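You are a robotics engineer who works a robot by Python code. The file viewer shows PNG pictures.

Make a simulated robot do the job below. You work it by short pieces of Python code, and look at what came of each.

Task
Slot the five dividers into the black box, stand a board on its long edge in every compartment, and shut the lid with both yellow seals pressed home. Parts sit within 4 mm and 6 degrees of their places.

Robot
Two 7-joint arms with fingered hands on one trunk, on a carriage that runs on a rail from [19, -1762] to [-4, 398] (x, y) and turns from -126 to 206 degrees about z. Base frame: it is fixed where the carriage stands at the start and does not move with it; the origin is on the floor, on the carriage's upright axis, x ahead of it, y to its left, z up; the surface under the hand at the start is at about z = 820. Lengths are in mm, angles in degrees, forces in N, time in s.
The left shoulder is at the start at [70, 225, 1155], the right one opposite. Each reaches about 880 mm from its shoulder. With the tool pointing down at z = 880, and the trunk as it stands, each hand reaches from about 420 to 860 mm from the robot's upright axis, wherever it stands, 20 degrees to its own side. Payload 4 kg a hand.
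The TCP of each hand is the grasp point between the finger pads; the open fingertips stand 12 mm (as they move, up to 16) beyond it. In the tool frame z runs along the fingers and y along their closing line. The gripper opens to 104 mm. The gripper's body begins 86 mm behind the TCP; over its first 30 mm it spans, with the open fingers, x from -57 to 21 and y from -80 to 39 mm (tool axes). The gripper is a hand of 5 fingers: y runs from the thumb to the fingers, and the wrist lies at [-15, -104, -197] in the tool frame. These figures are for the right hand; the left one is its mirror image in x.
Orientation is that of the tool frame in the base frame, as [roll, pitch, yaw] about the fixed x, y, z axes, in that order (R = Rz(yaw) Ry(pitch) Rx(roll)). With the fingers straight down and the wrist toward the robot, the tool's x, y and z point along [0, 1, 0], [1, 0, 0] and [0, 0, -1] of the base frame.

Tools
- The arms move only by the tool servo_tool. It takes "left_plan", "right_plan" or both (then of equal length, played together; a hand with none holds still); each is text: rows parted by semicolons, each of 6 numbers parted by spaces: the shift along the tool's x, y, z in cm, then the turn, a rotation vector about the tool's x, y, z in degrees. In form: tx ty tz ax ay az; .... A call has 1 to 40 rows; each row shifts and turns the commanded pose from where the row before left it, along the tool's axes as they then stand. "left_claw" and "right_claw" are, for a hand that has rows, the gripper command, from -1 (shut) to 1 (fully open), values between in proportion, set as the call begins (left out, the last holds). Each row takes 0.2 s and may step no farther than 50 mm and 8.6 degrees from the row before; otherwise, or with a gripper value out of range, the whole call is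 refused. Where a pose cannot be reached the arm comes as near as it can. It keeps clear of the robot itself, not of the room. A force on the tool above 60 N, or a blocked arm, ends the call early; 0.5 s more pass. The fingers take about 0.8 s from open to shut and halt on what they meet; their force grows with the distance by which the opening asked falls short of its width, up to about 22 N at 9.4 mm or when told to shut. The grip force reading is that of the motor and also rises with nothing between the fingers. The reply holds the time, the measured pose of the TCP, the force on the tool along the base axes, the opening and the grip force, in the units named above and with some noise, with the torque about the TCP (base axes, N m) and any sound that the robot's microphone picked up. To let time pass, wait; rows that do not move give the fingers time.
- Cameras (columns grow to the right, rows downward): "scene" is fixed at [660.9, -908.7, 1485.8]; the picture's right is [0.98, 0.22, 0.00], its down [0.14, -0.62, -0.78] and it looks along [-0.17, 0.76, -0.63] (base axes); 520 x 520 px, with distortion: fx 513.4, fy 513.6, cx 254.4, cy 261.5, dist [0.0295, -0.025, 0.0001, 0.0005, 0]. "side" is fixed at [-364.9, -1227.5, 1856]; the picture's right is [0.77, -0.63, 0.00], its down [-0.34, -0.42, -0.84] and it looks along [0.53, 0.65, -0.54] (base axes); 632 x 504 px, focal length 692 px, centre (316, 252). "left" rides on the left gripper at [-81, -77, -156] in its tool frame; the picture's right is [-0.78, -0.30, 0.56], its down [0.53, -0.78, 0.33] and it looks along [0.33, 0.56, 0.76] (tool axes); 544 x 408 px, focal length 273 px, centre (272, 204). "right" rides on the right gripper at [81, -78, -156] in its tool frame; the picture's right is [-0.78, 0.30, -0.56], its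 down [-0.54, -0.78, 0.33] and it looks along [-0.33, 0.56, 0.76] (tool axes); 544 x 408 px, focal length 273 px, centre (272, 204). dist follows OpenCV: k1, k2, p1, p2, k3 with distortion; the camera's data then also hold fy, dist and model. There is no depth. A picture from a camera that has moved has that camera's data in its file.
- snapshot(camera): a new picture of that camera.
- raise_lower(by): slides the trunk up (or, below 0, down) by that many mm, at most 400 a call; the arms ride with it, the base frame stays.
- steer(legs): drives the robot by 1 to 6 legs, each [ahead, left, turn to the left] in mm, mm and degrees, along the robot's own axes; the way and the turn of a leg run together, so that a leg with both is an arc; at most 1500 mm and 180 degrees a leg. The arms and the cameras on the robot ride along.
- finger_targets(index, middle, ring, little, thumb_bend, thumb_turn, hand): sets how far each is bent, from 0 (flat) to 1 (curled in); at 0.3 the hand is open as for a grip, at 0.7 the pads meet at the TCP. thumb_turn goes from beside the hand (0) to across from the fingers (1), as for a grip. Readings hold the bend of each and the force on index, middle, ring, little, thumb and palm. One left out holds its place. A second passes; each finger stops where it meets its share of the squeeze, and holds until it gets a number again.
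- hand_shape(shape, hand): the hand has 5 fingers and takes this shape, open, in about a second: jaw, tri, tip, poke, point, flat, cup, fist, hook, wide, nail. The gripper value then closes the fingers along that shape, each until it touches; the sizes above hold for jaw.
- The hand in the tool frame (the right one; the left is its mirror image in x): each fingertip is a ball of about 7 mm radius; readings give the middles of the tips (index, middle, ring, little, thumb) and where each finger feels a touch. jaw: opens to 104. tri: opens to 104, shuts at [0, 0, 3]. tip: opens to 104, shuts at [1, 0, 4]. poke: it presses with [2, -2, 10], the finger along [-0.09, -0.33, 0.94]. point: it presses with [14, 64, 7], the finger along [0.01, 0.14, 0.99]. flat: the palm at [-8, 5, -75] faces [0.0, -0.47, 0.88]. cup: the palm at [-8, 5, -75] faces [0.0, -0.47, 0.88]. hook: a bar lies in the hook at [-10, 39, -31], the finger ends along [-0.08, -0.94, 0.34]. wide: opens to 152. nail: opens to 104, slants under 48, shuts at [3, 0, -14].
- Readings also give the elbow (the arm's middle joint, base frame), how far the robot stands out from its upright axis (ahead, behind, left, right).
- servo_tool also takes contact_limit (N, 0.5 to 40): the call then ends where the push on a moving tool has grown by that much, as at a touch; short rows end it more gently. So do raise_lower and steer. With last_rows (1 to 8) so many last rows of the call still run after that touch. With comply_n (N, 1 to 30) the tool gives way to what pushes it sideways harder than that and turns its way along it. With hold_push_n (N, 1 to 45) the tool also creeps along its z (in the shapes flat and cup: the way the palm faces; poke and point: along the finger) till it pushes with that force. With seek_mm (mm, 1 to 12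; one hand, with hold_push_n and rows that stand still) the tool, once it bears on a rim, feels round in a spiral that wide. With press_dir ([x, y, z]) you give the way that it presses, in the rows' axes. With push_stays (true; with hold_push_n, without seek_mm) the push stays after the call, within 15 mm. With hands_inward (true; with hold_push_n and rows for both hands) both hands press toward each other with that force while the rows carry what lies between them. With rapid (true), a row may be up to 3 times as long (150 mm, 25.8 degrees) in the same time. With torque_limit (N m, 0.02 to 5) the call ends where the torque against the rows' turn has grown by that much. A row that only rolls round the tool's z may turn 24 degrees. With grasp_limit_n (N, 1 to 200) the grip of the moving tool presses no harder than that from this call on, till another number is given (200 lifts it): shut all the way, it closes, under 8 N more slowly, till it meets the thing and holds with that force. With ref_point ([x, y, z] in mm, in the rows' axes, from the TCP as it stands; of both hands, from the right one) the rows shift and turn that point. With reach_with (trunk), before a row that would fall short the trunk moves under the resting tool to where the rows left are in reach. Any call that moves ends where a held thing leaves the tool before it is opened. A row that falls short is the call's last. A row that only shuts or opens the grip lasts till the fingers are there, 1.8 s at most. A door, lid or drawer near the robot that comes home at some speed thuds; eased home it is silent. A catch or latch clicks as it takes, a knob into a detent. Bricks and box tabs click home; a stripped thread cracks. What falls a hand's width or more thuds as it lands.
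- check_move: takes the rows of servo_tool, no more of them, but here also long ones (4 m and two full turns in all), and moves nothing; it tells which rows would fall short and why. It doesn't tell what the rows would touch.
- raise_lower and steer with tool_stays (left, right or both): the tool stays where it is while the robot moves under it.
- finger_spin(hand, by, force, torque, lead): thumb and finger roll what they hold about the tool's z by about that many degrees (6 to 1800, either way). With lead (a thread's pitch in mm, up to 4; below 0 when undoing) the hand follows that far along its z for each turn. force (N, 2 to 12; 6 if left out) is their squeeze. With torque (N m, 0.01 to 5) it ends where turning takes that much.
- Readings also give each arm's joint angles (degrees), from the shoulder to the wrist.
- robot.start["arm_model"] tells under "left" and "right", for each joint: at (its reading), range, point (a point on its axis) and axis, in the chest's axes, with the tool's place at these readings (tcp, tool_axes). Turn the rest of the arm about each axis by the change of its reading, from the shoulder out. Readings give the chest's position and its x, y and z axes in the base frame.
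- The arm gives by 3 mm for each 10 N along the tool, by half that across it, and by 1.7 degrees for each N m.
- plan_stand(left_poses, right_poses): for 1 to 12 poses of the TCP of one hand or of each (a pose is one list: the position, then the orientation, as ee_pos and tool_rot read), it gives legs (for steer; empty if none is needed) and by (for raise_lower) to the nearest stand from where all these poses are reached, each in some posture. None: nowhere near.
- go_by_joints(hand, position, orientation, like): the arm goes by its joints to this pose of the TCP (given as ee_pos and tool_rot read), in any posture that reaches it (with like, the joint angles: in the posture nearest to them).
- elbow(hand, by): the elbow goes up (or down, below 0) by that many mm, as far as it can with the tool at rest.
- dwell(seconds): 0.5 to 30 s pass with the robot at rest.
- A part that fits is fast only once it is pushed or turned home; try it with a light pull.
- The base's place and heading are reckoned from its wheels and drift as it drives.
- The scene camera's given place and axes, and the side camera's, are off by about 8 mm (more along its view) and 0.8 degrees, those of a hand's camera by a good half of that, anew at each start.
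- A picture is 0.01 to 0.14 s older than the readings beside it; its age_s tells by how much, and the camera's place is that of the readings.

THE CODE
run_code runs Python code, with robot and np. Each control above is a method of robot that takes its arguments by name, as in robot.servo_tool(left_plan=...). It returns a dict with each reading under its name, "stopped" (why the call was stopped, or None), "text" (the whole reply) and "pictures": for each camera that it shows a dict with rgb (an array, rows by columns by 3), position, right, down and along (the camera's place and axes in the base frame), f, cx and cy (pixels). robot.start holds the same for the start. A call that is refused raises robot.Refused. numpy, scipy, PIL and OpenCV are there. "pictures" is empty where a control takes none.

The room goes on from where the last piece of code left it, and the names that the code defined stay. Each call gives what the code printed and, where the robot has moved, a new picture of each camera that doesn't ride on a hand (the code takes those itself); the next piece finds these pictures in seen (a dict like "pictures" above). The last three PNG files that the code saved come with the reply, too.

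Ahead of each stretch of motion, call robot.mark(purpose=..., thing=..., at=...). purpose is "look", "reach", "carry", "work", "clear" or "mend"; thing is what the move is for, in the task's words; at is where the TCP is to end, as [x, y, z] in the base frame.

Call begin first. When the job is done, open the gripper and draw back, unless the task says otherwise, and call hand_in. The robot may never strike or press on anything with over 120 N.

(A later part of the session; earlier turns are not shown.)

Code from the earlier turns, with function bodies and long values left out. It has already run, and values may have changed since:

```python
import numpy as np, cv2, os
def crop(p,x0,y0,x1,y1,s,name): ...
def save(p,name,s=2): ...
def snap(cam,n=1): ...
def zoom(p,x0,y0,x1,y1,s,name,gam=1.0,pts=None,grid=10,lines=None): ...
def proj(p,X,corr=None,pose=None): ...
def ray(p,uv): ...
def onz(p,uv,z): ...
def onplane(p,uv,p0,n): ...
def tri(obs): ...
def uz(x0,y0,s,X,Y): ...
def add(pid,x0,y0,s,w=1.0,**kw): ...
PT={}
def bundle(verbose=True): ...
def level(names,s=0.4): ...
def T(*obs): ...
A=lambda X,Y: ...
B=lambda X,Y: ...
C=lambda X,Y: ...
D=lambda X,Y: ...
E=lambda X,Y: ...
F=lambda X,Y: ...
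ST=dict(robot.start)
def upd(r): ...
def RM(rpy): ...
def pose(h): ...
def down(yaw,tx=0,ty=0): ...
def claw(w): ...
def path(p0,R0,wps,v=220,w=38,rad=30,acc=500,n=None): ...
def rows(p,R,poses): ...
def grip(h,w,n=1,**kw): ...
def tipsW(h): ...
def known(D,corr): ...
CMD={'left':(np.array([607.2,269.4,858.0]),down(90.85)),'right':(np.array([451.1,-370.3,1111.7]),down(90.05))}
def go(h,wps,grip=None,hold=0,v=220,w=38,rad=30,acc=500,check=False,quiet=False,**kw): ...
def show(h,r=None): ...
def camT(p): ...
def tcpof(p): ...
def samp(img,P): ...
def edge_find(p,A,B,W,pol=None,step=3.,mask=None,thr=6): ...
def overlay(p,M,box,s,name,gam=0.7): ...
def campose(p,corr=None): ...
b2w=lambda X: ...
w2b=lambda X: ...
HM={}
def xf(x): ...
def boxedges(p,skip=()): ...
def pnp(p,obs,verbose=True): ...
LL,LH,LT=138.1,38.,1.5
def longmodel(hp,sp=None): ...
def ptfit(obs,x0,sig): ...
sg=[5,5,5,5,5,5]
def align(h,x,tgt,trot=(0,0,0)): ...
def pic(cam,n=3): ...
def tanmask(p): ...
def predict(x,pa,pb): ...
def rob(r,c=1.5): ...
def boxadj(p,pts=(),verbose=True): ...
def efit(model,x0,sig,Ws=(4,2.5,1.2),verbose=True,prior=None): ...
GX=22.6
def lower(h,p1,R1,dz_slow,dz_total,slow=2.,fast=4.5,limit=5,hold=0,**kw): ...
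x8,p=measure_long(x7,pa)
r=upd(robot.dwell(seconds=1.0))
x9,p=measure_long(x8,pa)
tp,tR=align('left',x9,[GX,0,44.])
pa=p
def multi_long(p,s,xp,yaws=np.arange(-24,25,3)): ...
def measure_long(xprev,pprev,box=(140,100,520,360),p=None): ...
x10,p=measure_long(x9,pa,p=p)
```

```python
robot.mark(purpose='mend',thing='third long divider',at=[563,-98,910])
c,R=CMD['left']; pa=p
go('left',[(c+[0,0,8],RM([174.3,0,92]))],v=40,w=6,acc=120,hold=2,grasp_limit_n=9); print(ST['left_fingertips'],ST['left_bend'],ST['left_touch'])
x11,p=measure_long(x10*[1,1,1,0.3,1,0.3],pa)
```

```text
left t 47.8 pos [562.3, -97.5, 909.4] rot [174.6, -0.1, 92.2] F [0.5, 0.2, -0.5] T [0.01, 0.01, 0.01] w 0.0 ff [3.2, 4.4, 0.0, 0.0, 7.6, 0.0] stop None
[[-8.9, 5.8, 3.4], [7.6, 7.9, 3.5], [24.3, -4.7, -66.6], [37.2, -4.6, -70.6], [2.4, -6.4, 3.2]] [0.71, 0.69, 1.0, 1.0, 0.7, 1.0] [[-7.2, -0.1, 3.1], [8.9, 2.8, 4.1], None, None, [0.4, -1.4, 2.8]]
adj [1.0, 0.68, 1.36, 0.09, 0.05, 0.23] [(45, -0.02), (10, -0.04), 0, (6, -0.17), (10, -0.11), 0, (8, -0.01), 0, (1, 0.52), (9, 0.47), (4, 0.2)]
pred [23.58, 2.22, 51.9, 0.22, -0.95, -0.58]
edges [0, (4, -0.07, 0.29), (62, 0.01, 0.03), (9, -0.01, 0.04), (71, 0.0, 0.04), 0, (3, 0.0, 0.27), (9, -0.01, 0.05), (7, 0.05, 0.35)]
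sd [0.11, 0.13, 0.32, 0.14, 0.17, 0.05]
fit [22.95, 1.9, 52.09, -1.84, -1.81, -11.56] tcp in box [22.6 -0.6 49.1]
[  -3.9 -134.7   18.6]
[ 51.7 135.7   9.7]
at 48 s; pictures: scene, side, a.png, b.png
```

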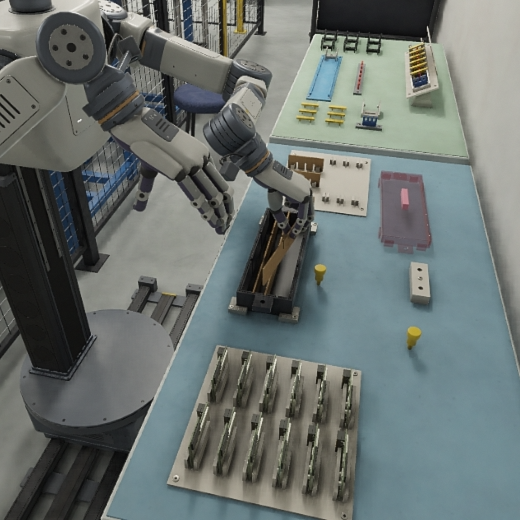

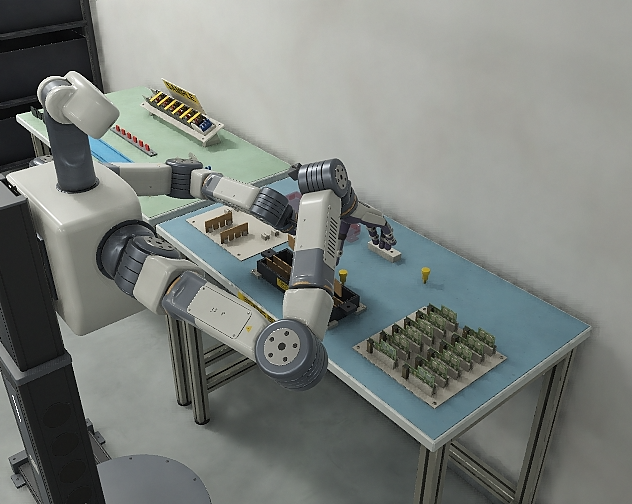

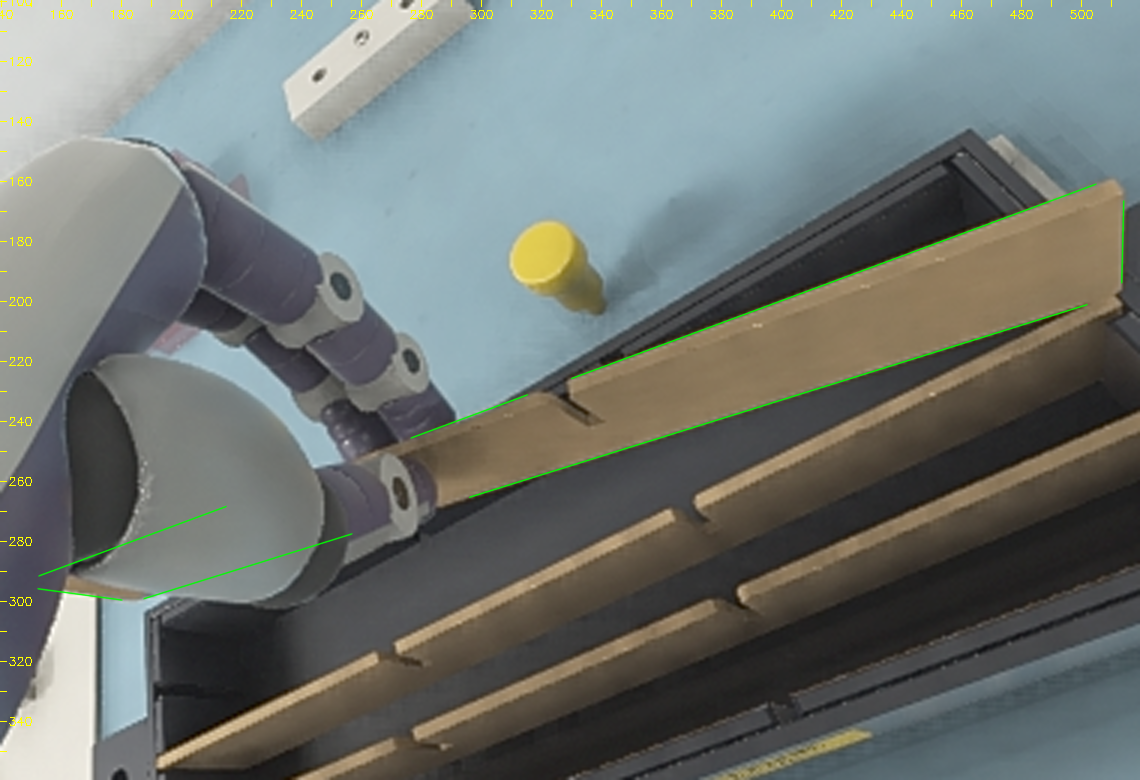

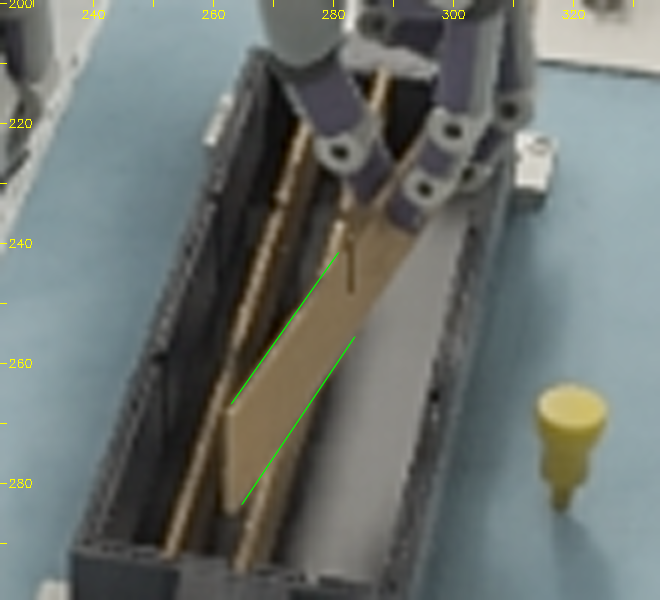

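```python
def quick(xp):
    p=pic('left',1); p['adj']=pa_adj
    x=multi_long(p,None,xp*[1,1,1,0,1,0])
    x=efit(longmodel(p),x,[2,2,1.5,3,5,5],Ws=(12,7,4,2),verbose=False)
    return x,p
pa_adj=p['adj']; xq=x11
for i in range(3):
    r=upd(robot.dwell(seconds=0.7)); xq,p=quick(xq)
    print(ST['time'],np.round(xq,1).tolist(),ST['left_finger forces'],[ST['left_fingertips'][k] for k in(0,1,4)],ST['left_bend'])
save(p,'a.png')
```

```text
48.5 [22.5, 1.3, 52.3, -0.2, -2.1, -6.5] [3.8, 4.5, 0.0, 0.0, 8.3, 0.0] [[-8.9, 5.8, 3.4], [9.4, 7.9, 2.9], [2.7, -6.8, 3.1]] [0.7, 0.7, 1.0, 1.0, 0.7, 1.0]
49.2 [22.6, 0.6, 51.8, 0.4, -2.1, -5.6] [3.9, 4.2, 0.0, 0.0, 8.0, 0.0] [[-8.9, 5.8, 3.4], [10.1, 7.5, 3.0], [0.7, -7.2, 1.7]] [0.7, 0.7, 1.0, 1.0, 0.7, 1.0]
49.9 [22.6, 0.7, 52.0, 0.3, -2.6, -4.4] [4.2, 4.2, 0.0, 0.0, 8.4, 0.0] [[-9.0, 5.8, 4.0], [10.1, 7.5, 3.0], [1.1, -6.8, 3.4]] [0.7, 0.7, 1.0, 1.0, 0.7, 1.0]
at 50 s; pictures: scene, side, a.png
```

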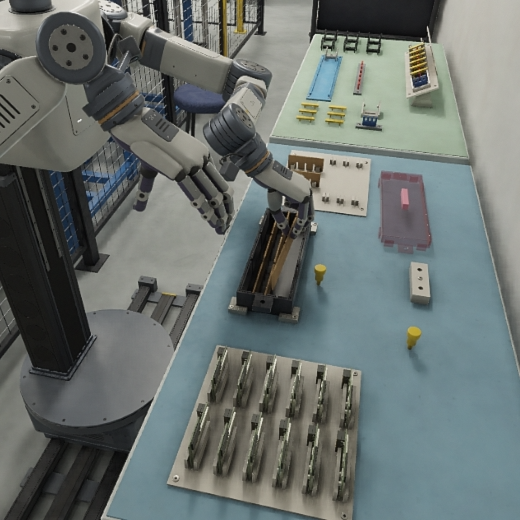

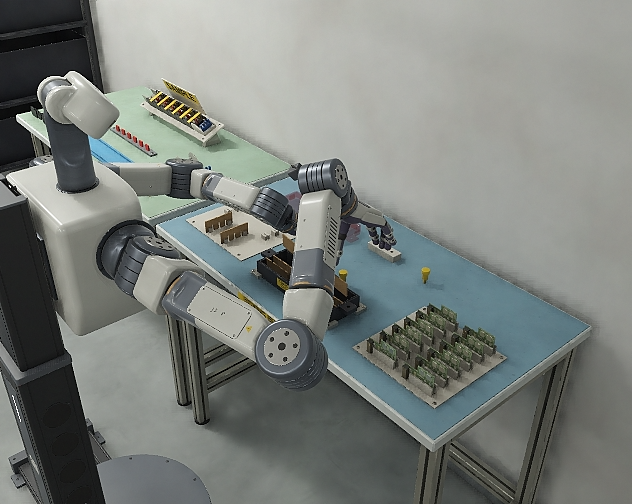

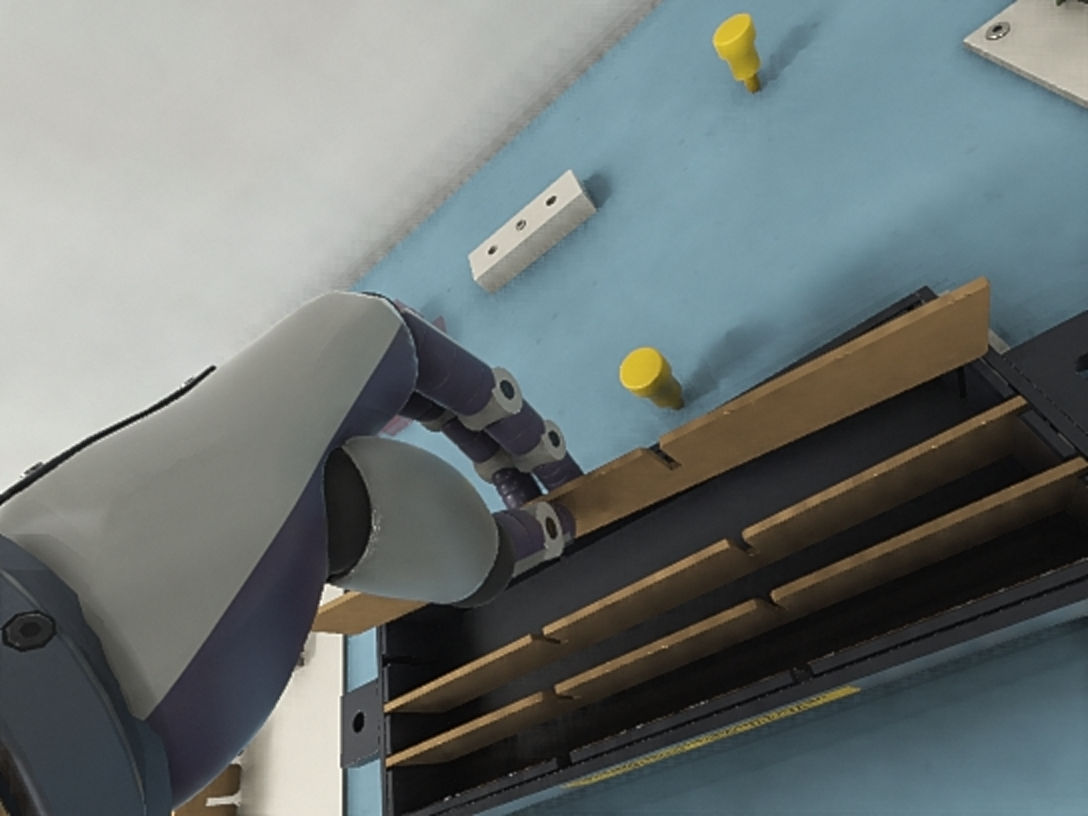

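```python
robot.mark(purpose='carry',thing='third long divider',at=[563,-98,864])
xs=xq.copy(); xs[5]=-3.5
tp,tR=align('left',xs,[GX,0,42.5]); pa=p
go('left',[(tp,tR)],v=30,w=5,acc=100,hold=1); print(ST['left_fingertips'])
x12,p=measure_long(xs,pa)
```

```text
left t 51.4 pos [564.6, -97.3, 902.0] rot [177.1, -0.3, 95.2] F [0.2, -0.2, -0.7] T [0.01, 0.03, 0.06] w 0.2 ff [4.2, 4.2, 0.0, 0.1, 8.5, 0.0] stop None
[[-9.0, 5.8, 4.0], [10.1, 7.5, 3.0], [24.3, -4.7, -66.6], [37.2, -4.6, -70.6], [1.1, -6.8, 3.4]]
adj [0.44, 0.54, 1.42, 0.13, -0.05, 0.21] [(43, -0.02), (3, -0.04), 0, (9, -0.11), (1, -0.05), 0, (10, -0.03), 0, (1, 0.48), (9, 0.13), (4, 0.24)]
pred [21.61, -0.89, 42.76, 0.17, -0.12, -0.37]
edges [(2, -0.04, 0.04), (7, -0.08, 0.08), (57, 0.02, 0.04), (8, 0.02, 0.1), (68, 0.05, 0.05), (11, -0.06, 0.06), (5, -0.03, 0.14), (10, -0.02, 0.04), (11, 0.08, 0.09)]
sd [0.12, 0.16, 0.21, 0.13, 0.16, 0.05]
fit [22.21, -0.5, 43.09, 0.39, -0.42, -0.43] tcp in box [21.6 -2.4 39.7]
[  21.5 -138.3    4.2]
[ 23.5 137.9   6. ]
at 51 s; pictures: scene, side, a.png, b.png
```

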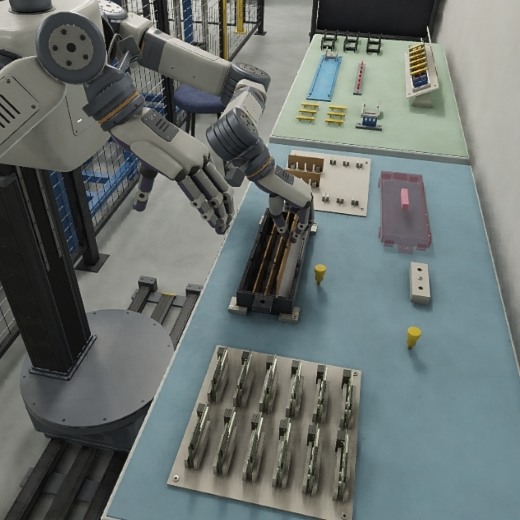

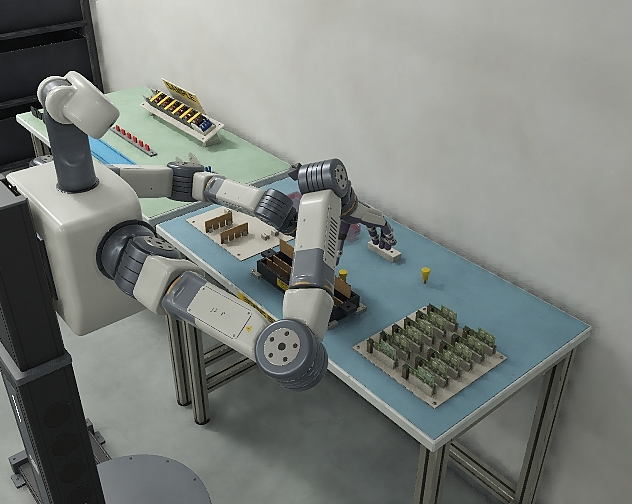

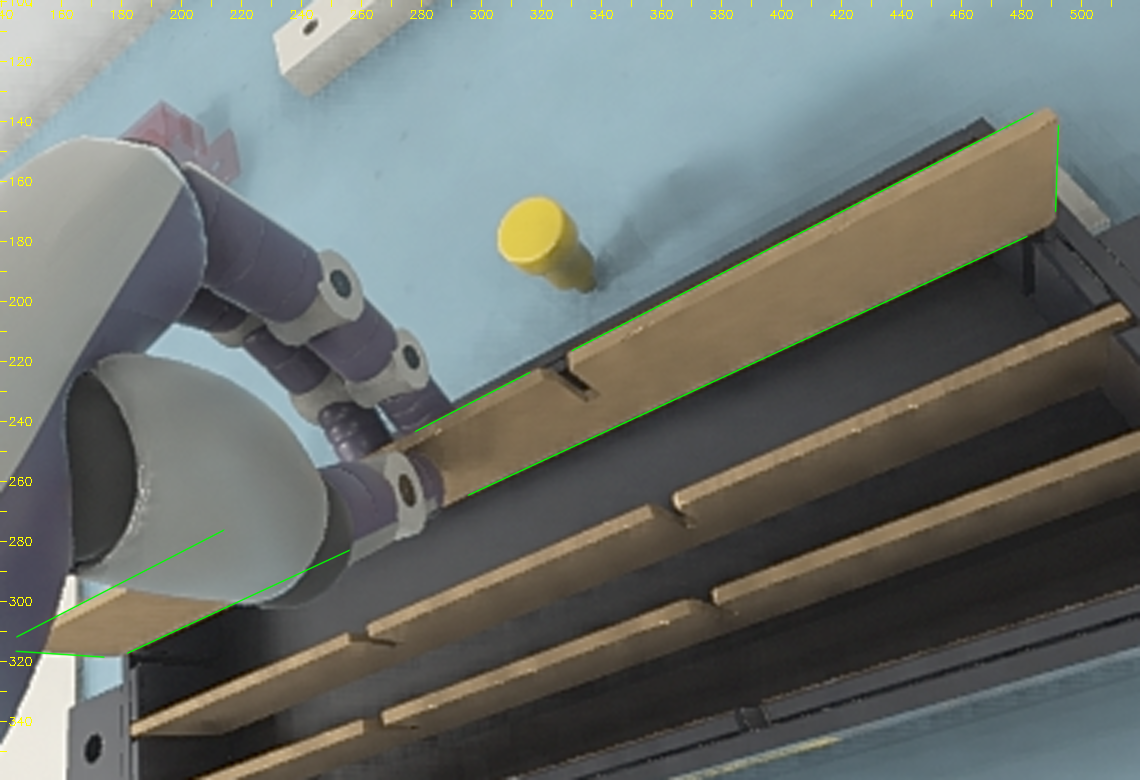

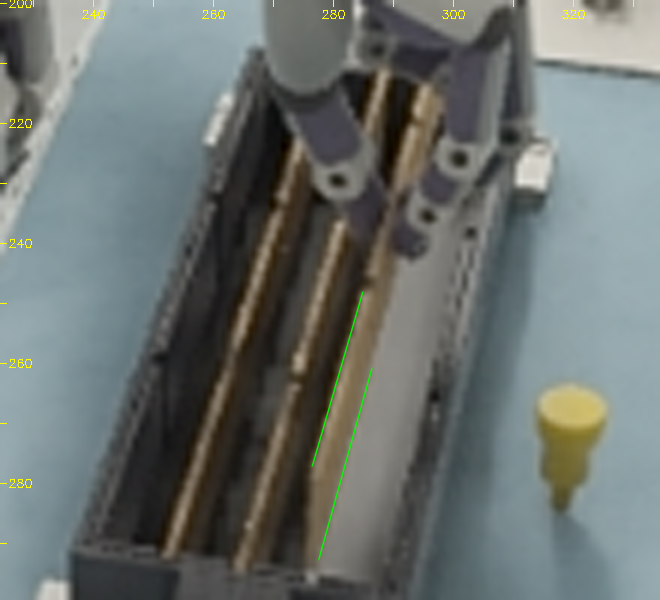

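```python
tp,tR=align('left',x12,[22.4,0,42.],(0.1,-0.2,-0.1)); pa=p
r=lower('left',tp,tR,10,35.5,limit=3)
p=pic('left',1); zoom(p,140,90,544,360,3,'a.png',.6); print(ST['left_fingertips'])
```

```text
left t 53.0 pos [561.7, -97.6, 896.8] rot [177.5, 0.3, 95.7] F [0.0, 0.2, 0.7] T [0.0, 0.02, 0.0] w 1.0 ff [5.2, 4.3, 0.0, 0.0, 9.5, 0.0] stop stopped in row 5 (left hand): the force on the tool changed by as much as was asked; the commanded pose now lies on the row's line, as far along as the tool got
   > stopped in row 5 (left hand): the force on the tool changed by as much as was asked; the commanded pose now lies on the row's line, as far along as the tool got
[[-7.4, 6.8, 4.0], [10.1, 7.5, 3.0], [24.3, -4.7, -66.6], [37.2, -4.6, -70.6], [-0.2, -6.8, 2.5]]
at 53 s; pictures: scene, side, a.png
```

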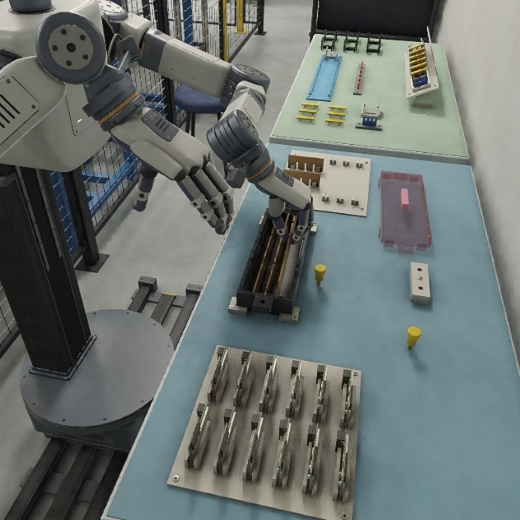

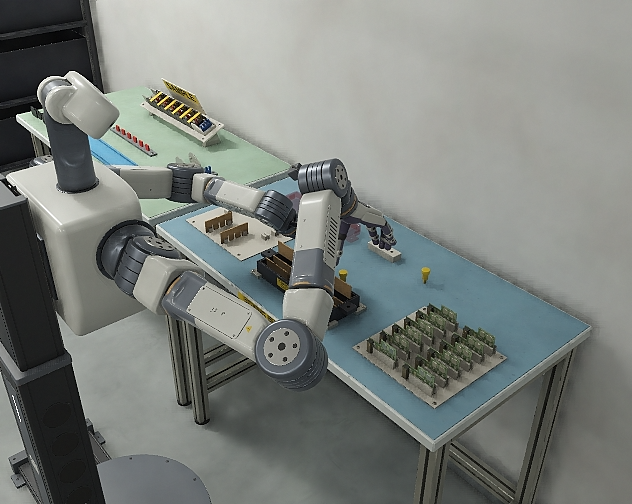

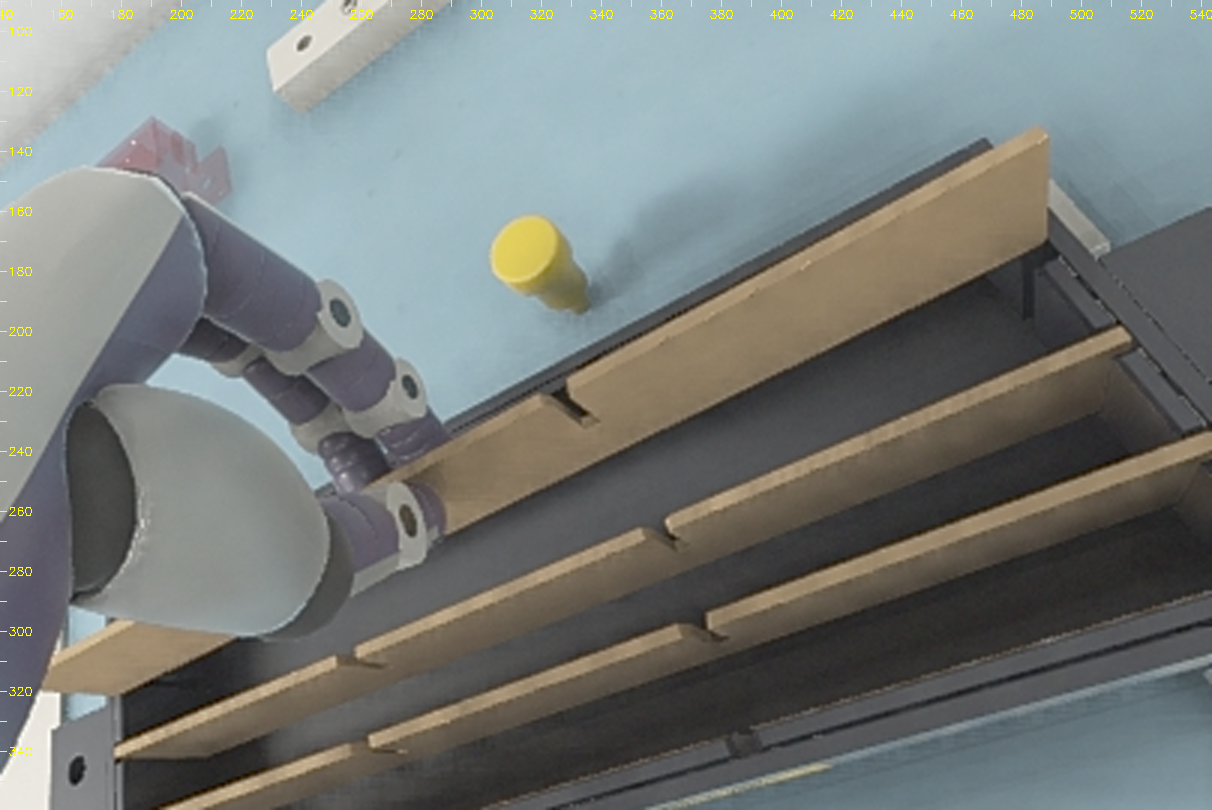

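```python
x13,p=measure_long(x12,pa)
print(CMD['left'][0],tp)
```

```text
adj [0.23, 0.39, 0.45, 0.09, -0.14, 0.18] [(51, -0.01), (5, -0.04), 0, (10, -0.19), 0, (4, 0.09), (10, -0.01), 0, (1, 0.27), (9, 0.2), (4, 0.29)]
pred [21.76, 0.12, 37.27, -0.28, 0.02, -0.03]
edges [(4, 0.06, 0.11), (7, -0.09, 0.09), (57, 0.02, 0.08), (8, 0.01, 0.08), (68, 0.01, 0.04), (12, -0.05, 0.07), (5, -0.01, 0.14), (9, -0.05, 0.08), (10, 0.1, 0.1)]
sd [0.13, 0.17, 0.22, 0.13, 0.16, 0.06]
fit [21.2, -0.19, 38.72, -0.05, -0.16, 1.22] tcp in box [21.1 -1.9 33.9]
[  24.3 -138.3    0.8]
[ 18.4 137.9   0.6]
[561.7 -97.6 896.8] [563.2 -98.1 898.3]
at 53 s; pictures: a.png, b.png
```

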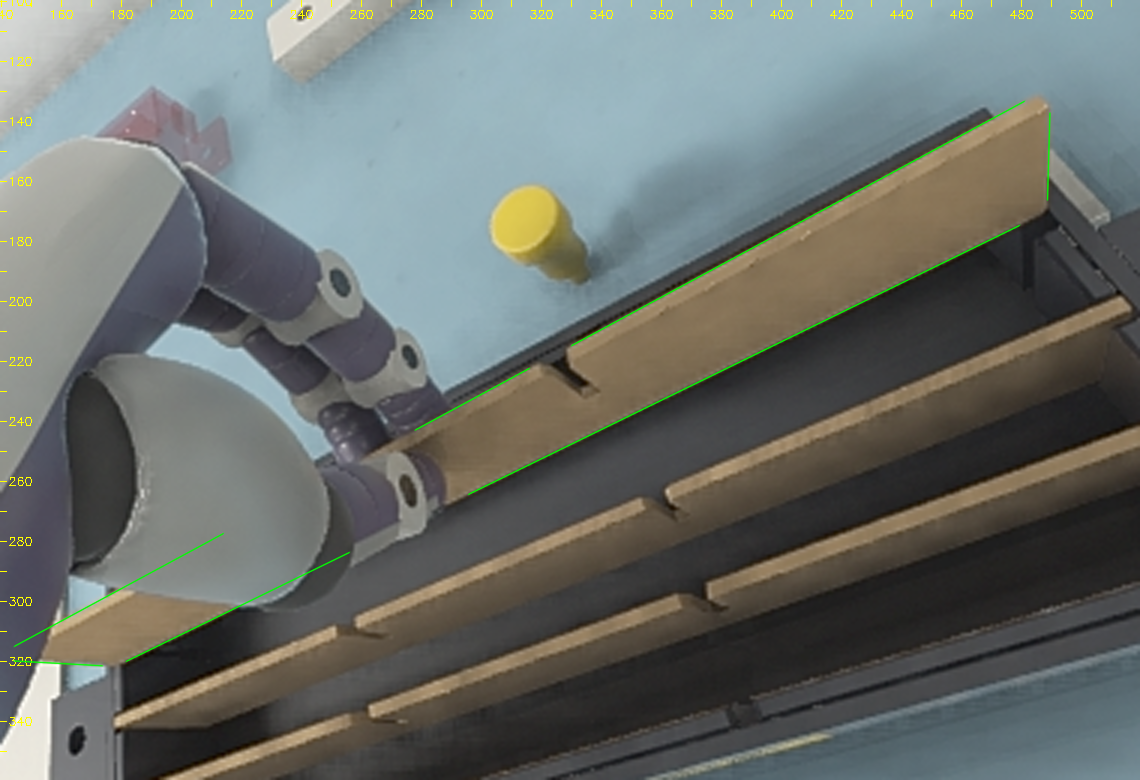

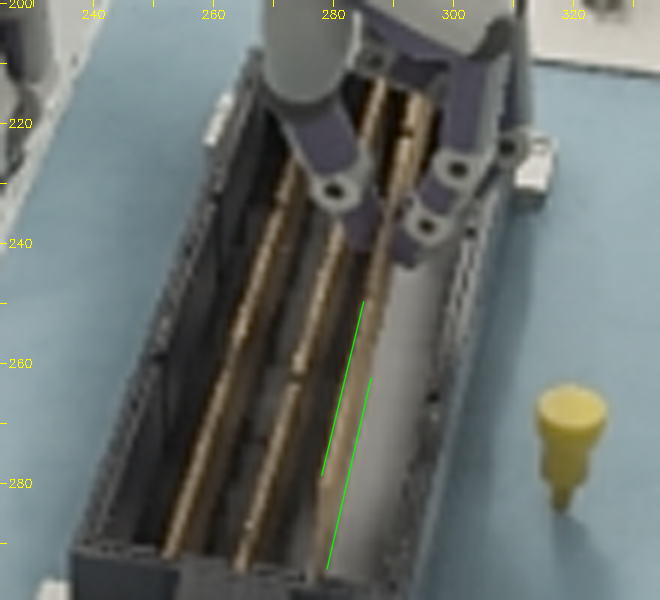

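```python
robot.mark(purpose='mend',thing='third long divider',at=[563,-98,899])
tp,tR=align('left',x13,[22.4,0,40.8]); pa=p
c,R=CMD['left']
go('left',[(c+[0,0,2.2],None),(tp,tR)],v=15,w=4,acc=100,hold=1,rad=1); print(ST['left_fingertips'])
x14,p=measure_long(x13,pa)
```

```text
left t 54.1 pos [563.8, -97.6, 899.3] rot [177.5, 0.3, 94.7] F [-0.1, -0.4, -0.3] T [-0.02, 0.02, 0.01] w 1.0 ff [5.2, 4.2, 0.0, 0.1, 9.3, 0.0] stop None
[[-7.4, 6.8, 4.0], [10.1, 7.5, 3.0], [24.3, -4.7, -66.6], [37.2, -4.6, -70.6], [-0.2, -6.8, 2.5]]
adj [1.41, 0.27, 0.95, 0.11, 0.04, 0.07] [(9, -0.07), (5, -0.02), 0, (8, -0.33), (1, -0.24), 0, (10, -0.01), 0, (1, 0.29), (9, 0.29), (4, 0.18)]
pred [22.99, 1.45, 41.85, 0.07, -0.27, 0.18]
edges [(4, -0.07, 0.07), (7, -0.07, 0.07), (57, 0.03, 0.04), (9, 0.0, 0.09), (68, 0.06, 0.06), (12, -0.05, 0.05), (5, 0.06, 0.18), (9, 0.0, 0.04), (10, 0.11, 0.11)]
sd [0.13, 0.17, 0.21, 0.13, 0.16, 0.06]
fit [23.13, 0.07, 40.2, -0.11, -0.17, 0.45] tcp in box [22.9 -0.2 37. ]
[  24.3 -138.1    2.5]
[ 22.2 138.1   1.9]
at 54 s; pictures: scene, side, a.png, b.png
```

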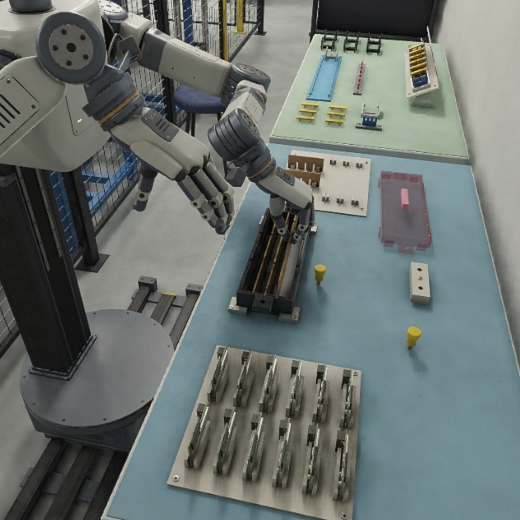

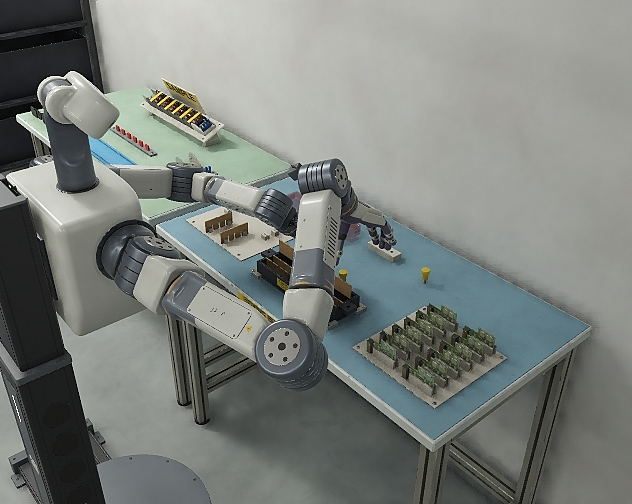

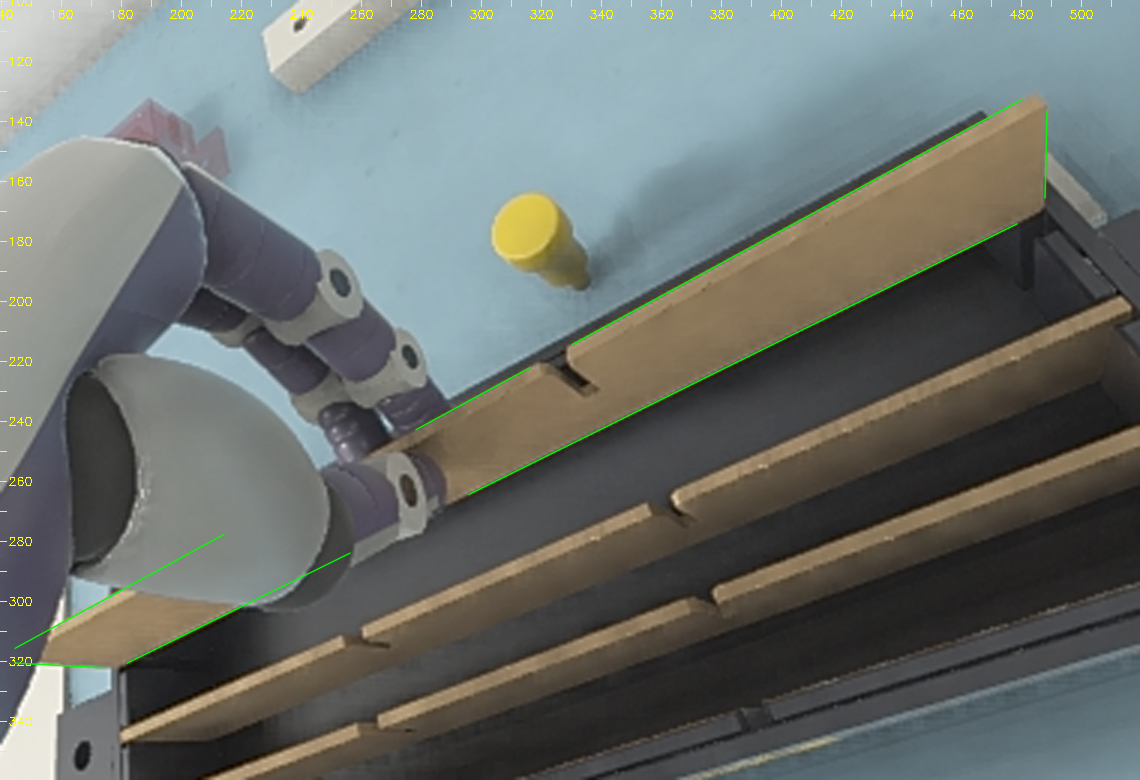

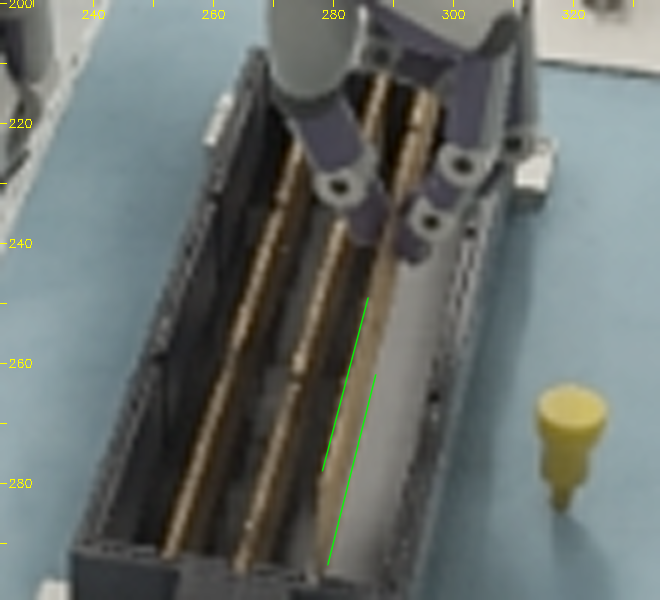

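```python
robot.mark(purpose='carry',thing='third long divider',at=[563,-98,865])
tp,tR=align('left',x14,[22.8,0,39.8],(-0.1,-0.17,-0.05)); pa=p
r=lower('left',tp,tR,8,33.5,limit=3.5)
p=pic('left',1); zoom(p,140,90,544,360,3,'a.png',.6); print(ST['left_fingertips'])
```

```text
left t 56.8 pos [563.6, -97.7, 865.6] rot [177.5, 0.2, 94.2] F [-0.8, -0.3, 1.3] T [-0.03, 0.04, -0.04] w 0.2 ff [4.1, 3.9, 0.0, 0.0, 8.8, 0.0] stop None
[[-9.0, 6.2, 2.9], [10.1, 7.5, 3.0], [24.3, -4.7, -66.6], [37.2, -4.6, -70.6], [-0.2, -6.8, 2.5]]
at 57 s; pictures: scene, side, a.png
```

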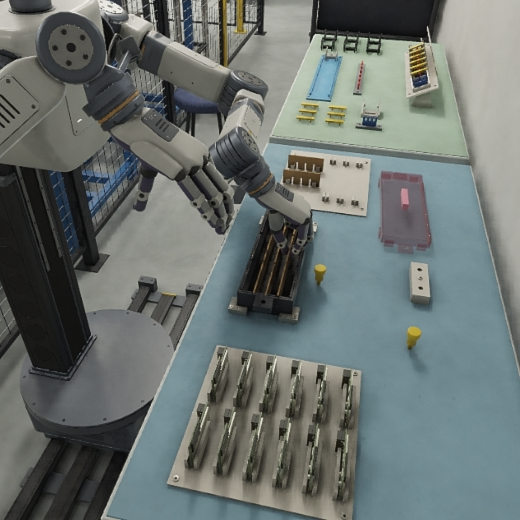

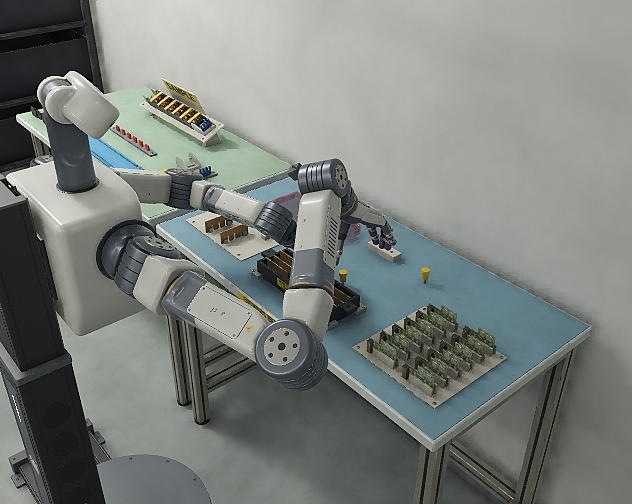

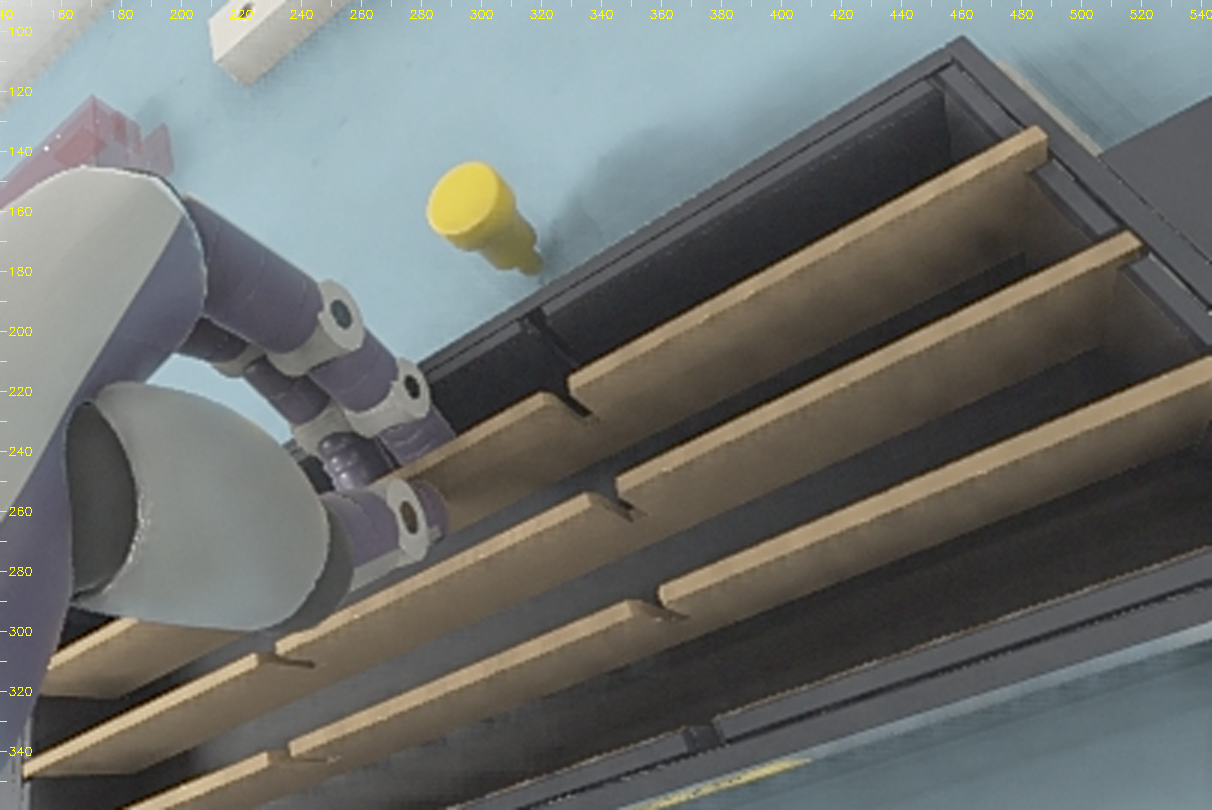

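```python
robot.mark(purpose='clear',thing='third long divider',at=[563,-98,905])
grip('left',8,n=1)
robot.mark(purpose='reach',thing='first short divider',at=[539,227,860])
c,R=CMD['left']; RS=RM([175,0,5.3])
wp=[(c+[0,0,50],None),([539,226.5,918],RS),([539,226.5,885],None)]
print(go('left',wp,check=True))
go('left',wp,rad=35,v=220,w=40,acc=400,hold=1)
p=pic('left'); s=pic('scene',4); print(p['id'],p['tcp'][0],ST['left_joint angles'],ST['left_fingertips'])
zoom(p,140,40,544,408,3,'a.png',.8,pts=proj(p,[PT[n] for n in['s1M','s1P','s2M','s2P']])); zoom(s,225,135,345,310,6,'b.png',.6)
```

```text
left t 58.2 pos [563.3, -97.8, 866.0] rot [177.5, 0.2, 94.2] F [-1.6, -0.6, 0.1] T [0.01, 0.0, 0.02] w 7.1 ff [0.0, 1.2, 0.0, 0.1, 0.0, 0.0] stop None
every row is in reach
left fingertips at the last pose, as now bent (base frame): [[532.0, 214.0, 882.0], [550.0, 215.0, 883.0], [563.0, 239.0, 951.0], [575.0, 240.0, 956.0], [539.0, 236.0, 881.0]]
left t 62.1 pos [541.1, 224.3, 885.3] rot [174.9, 0.1, 5.4] F [0.1, 0.6, 0.7] T [-0.02, 0.01, 0.04] w 6.8 ff [0.0, 0.1, 0.0, 0.0, 0.0, 0.0] stop None
left42 [540.1 227.4 884.3] [65.1, 55.8, -68.2, 89.6, 112.2, -67.1, -60.9] [[-8.7, 10.3, 3.5], [8.6, 11.4, 3.8], [24.9, -7.0, -56.0], [36.1, -8.1, -61.6], [-0.2, -12.4, 3.0]]
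at 62 s; pictures: scene, side, a.png, b.png
```

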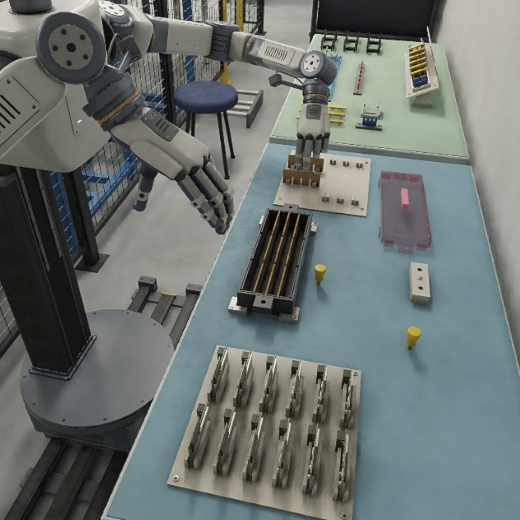

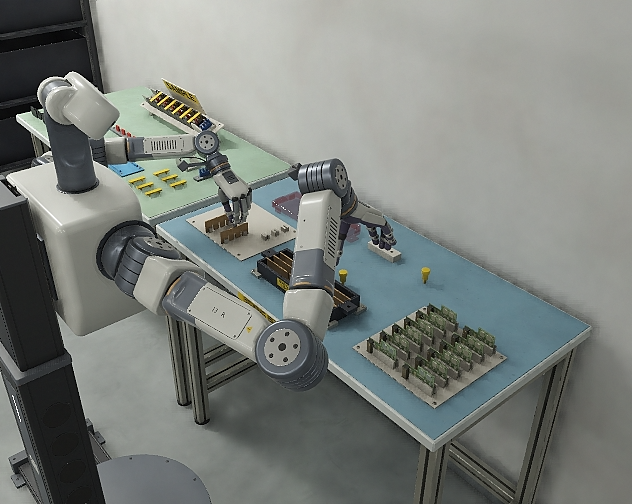

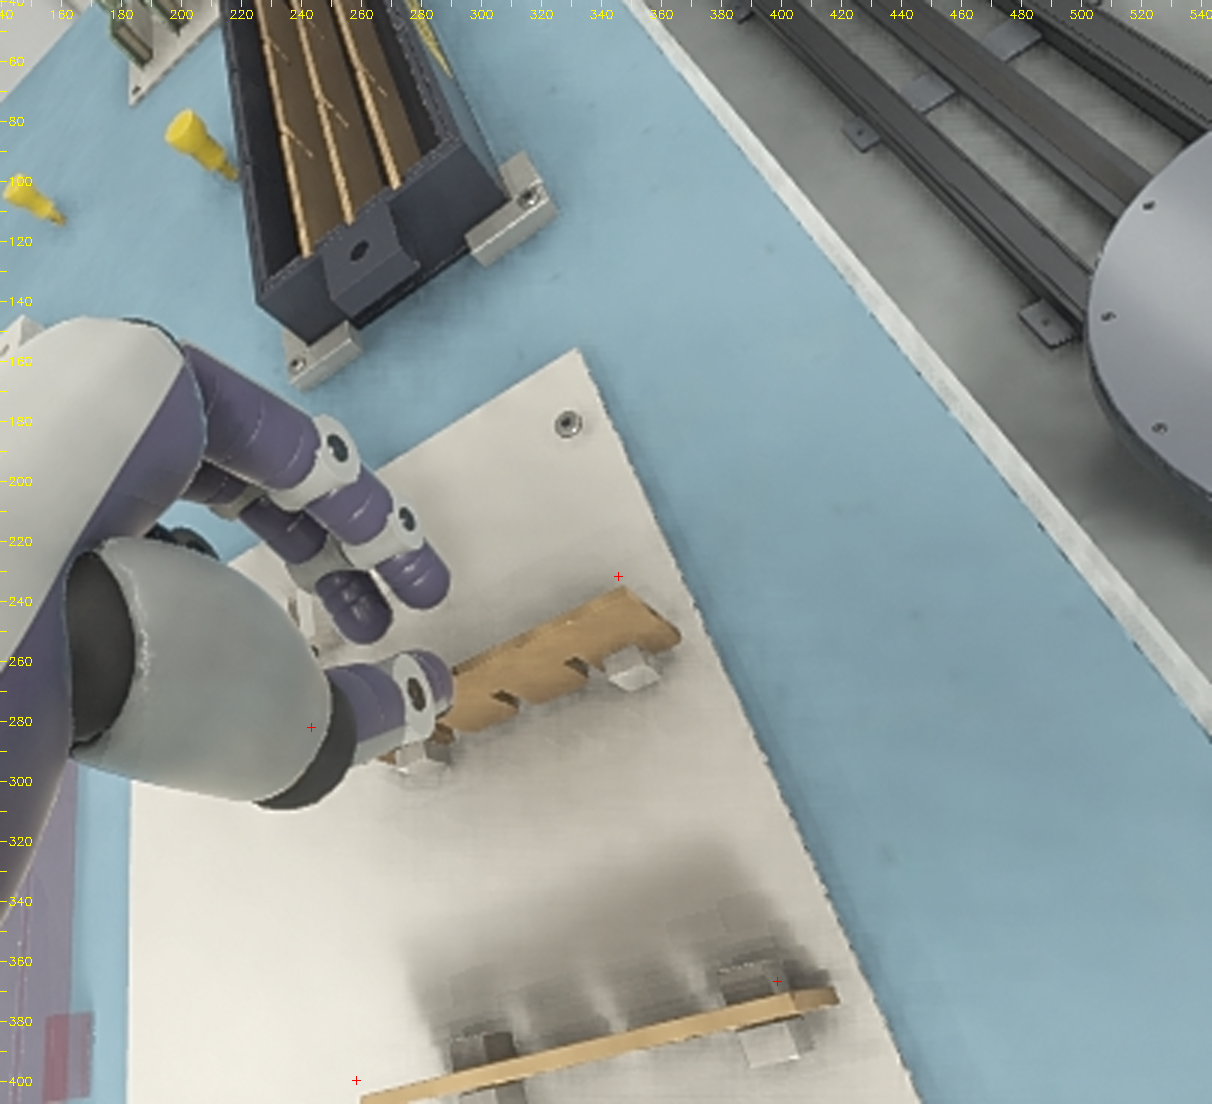

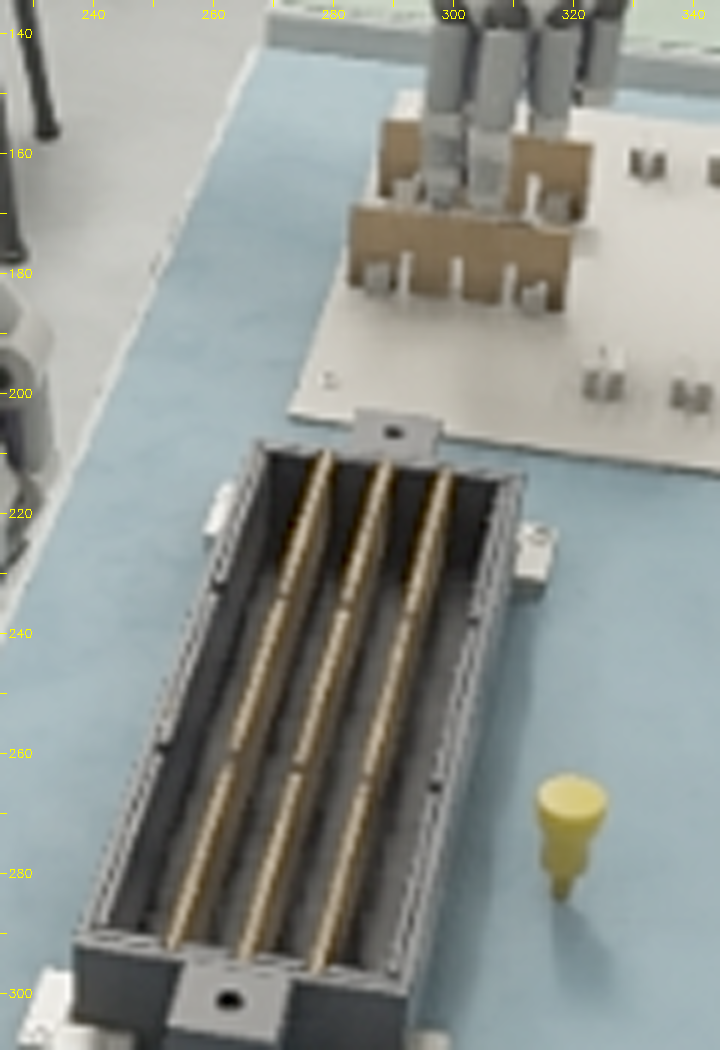

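```python
c,R=CMD['left']
go('left',[([c[0]-1.7,c[1]+2,859.3],RS)],v=70,acc=250,grip=13)
grip('left',0,n=1,grasp_limit_n=9); print(ST['left_fingertips'])
pg=pic('left',2)
robot.mark(purpose='carry',thing='first short divider',at=[541,-142,873])
c,R=CMD['left']; RS2=RM([175,0,5.0])
go('left',[([c[0],c[1],926],None),([540,-141.5,926],RS2),([540,-141.5,905],None)],rad=28,v=200,acc=350,hold=1)
print(ST['left_fingertips'])
p=pic('left'); s=pic('scene',4); print(p['id'],p['tcp'][0]); save(p,'a.png'); zoom(s,225,195,325,310,8,'b.png',.6); zoom(pg,240,170,400,320,6,'c.png',.8)
```

```text
left t 63.1 pos [539.1, 228.2, 859.0] rot [174.9, 0.2, 5.4] F [0.1, -0.5, 0.4] T [0.0, -0.03, -0.01] w 11.8 ff [0.0, 0.1, 0.0, 0.0, 0.0, 0.0] stop None
left t 64.1 pos [539.1, 228.4, 859.4] rot [174.9, 0.1, 5.4] F [-0.2, 0.2, -0.3] T [0.0, 0.03, 0.02] w 0.0 ff [2.5, 2.1, 0.0, 0.0, 5.0, 0.0] stop None
[[-8.1, 5.7, 4.2], [7.9, 7.7, 3.8], [24.9, -7.0, -56.0], [37.1, -7.5, -63.0], [-0.2, -6.6, 3.2]]
left t 67.6 pos [542.2, -143.5, 902.6] rot [175.1, -0.2, 4.8] F [0.8, 0.0, 0.0] T [0.0, -0.02, 0.01] w 0.0 ff [4.4, 3.9, 0.1, 0.0, 8.3, 0.0] stop None
[[-8.1, 5.7, 4.2], [8.9, 8.3, 4.5], [25.3, -5.0, -64.6], [37.4, -5.3, -69.2], [0.8, -6.9, 2.8]]
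left45 [ 541.7 -141.   903.9]
at 68 s; pictures: scene, side, a.png, b.png, c.png
```

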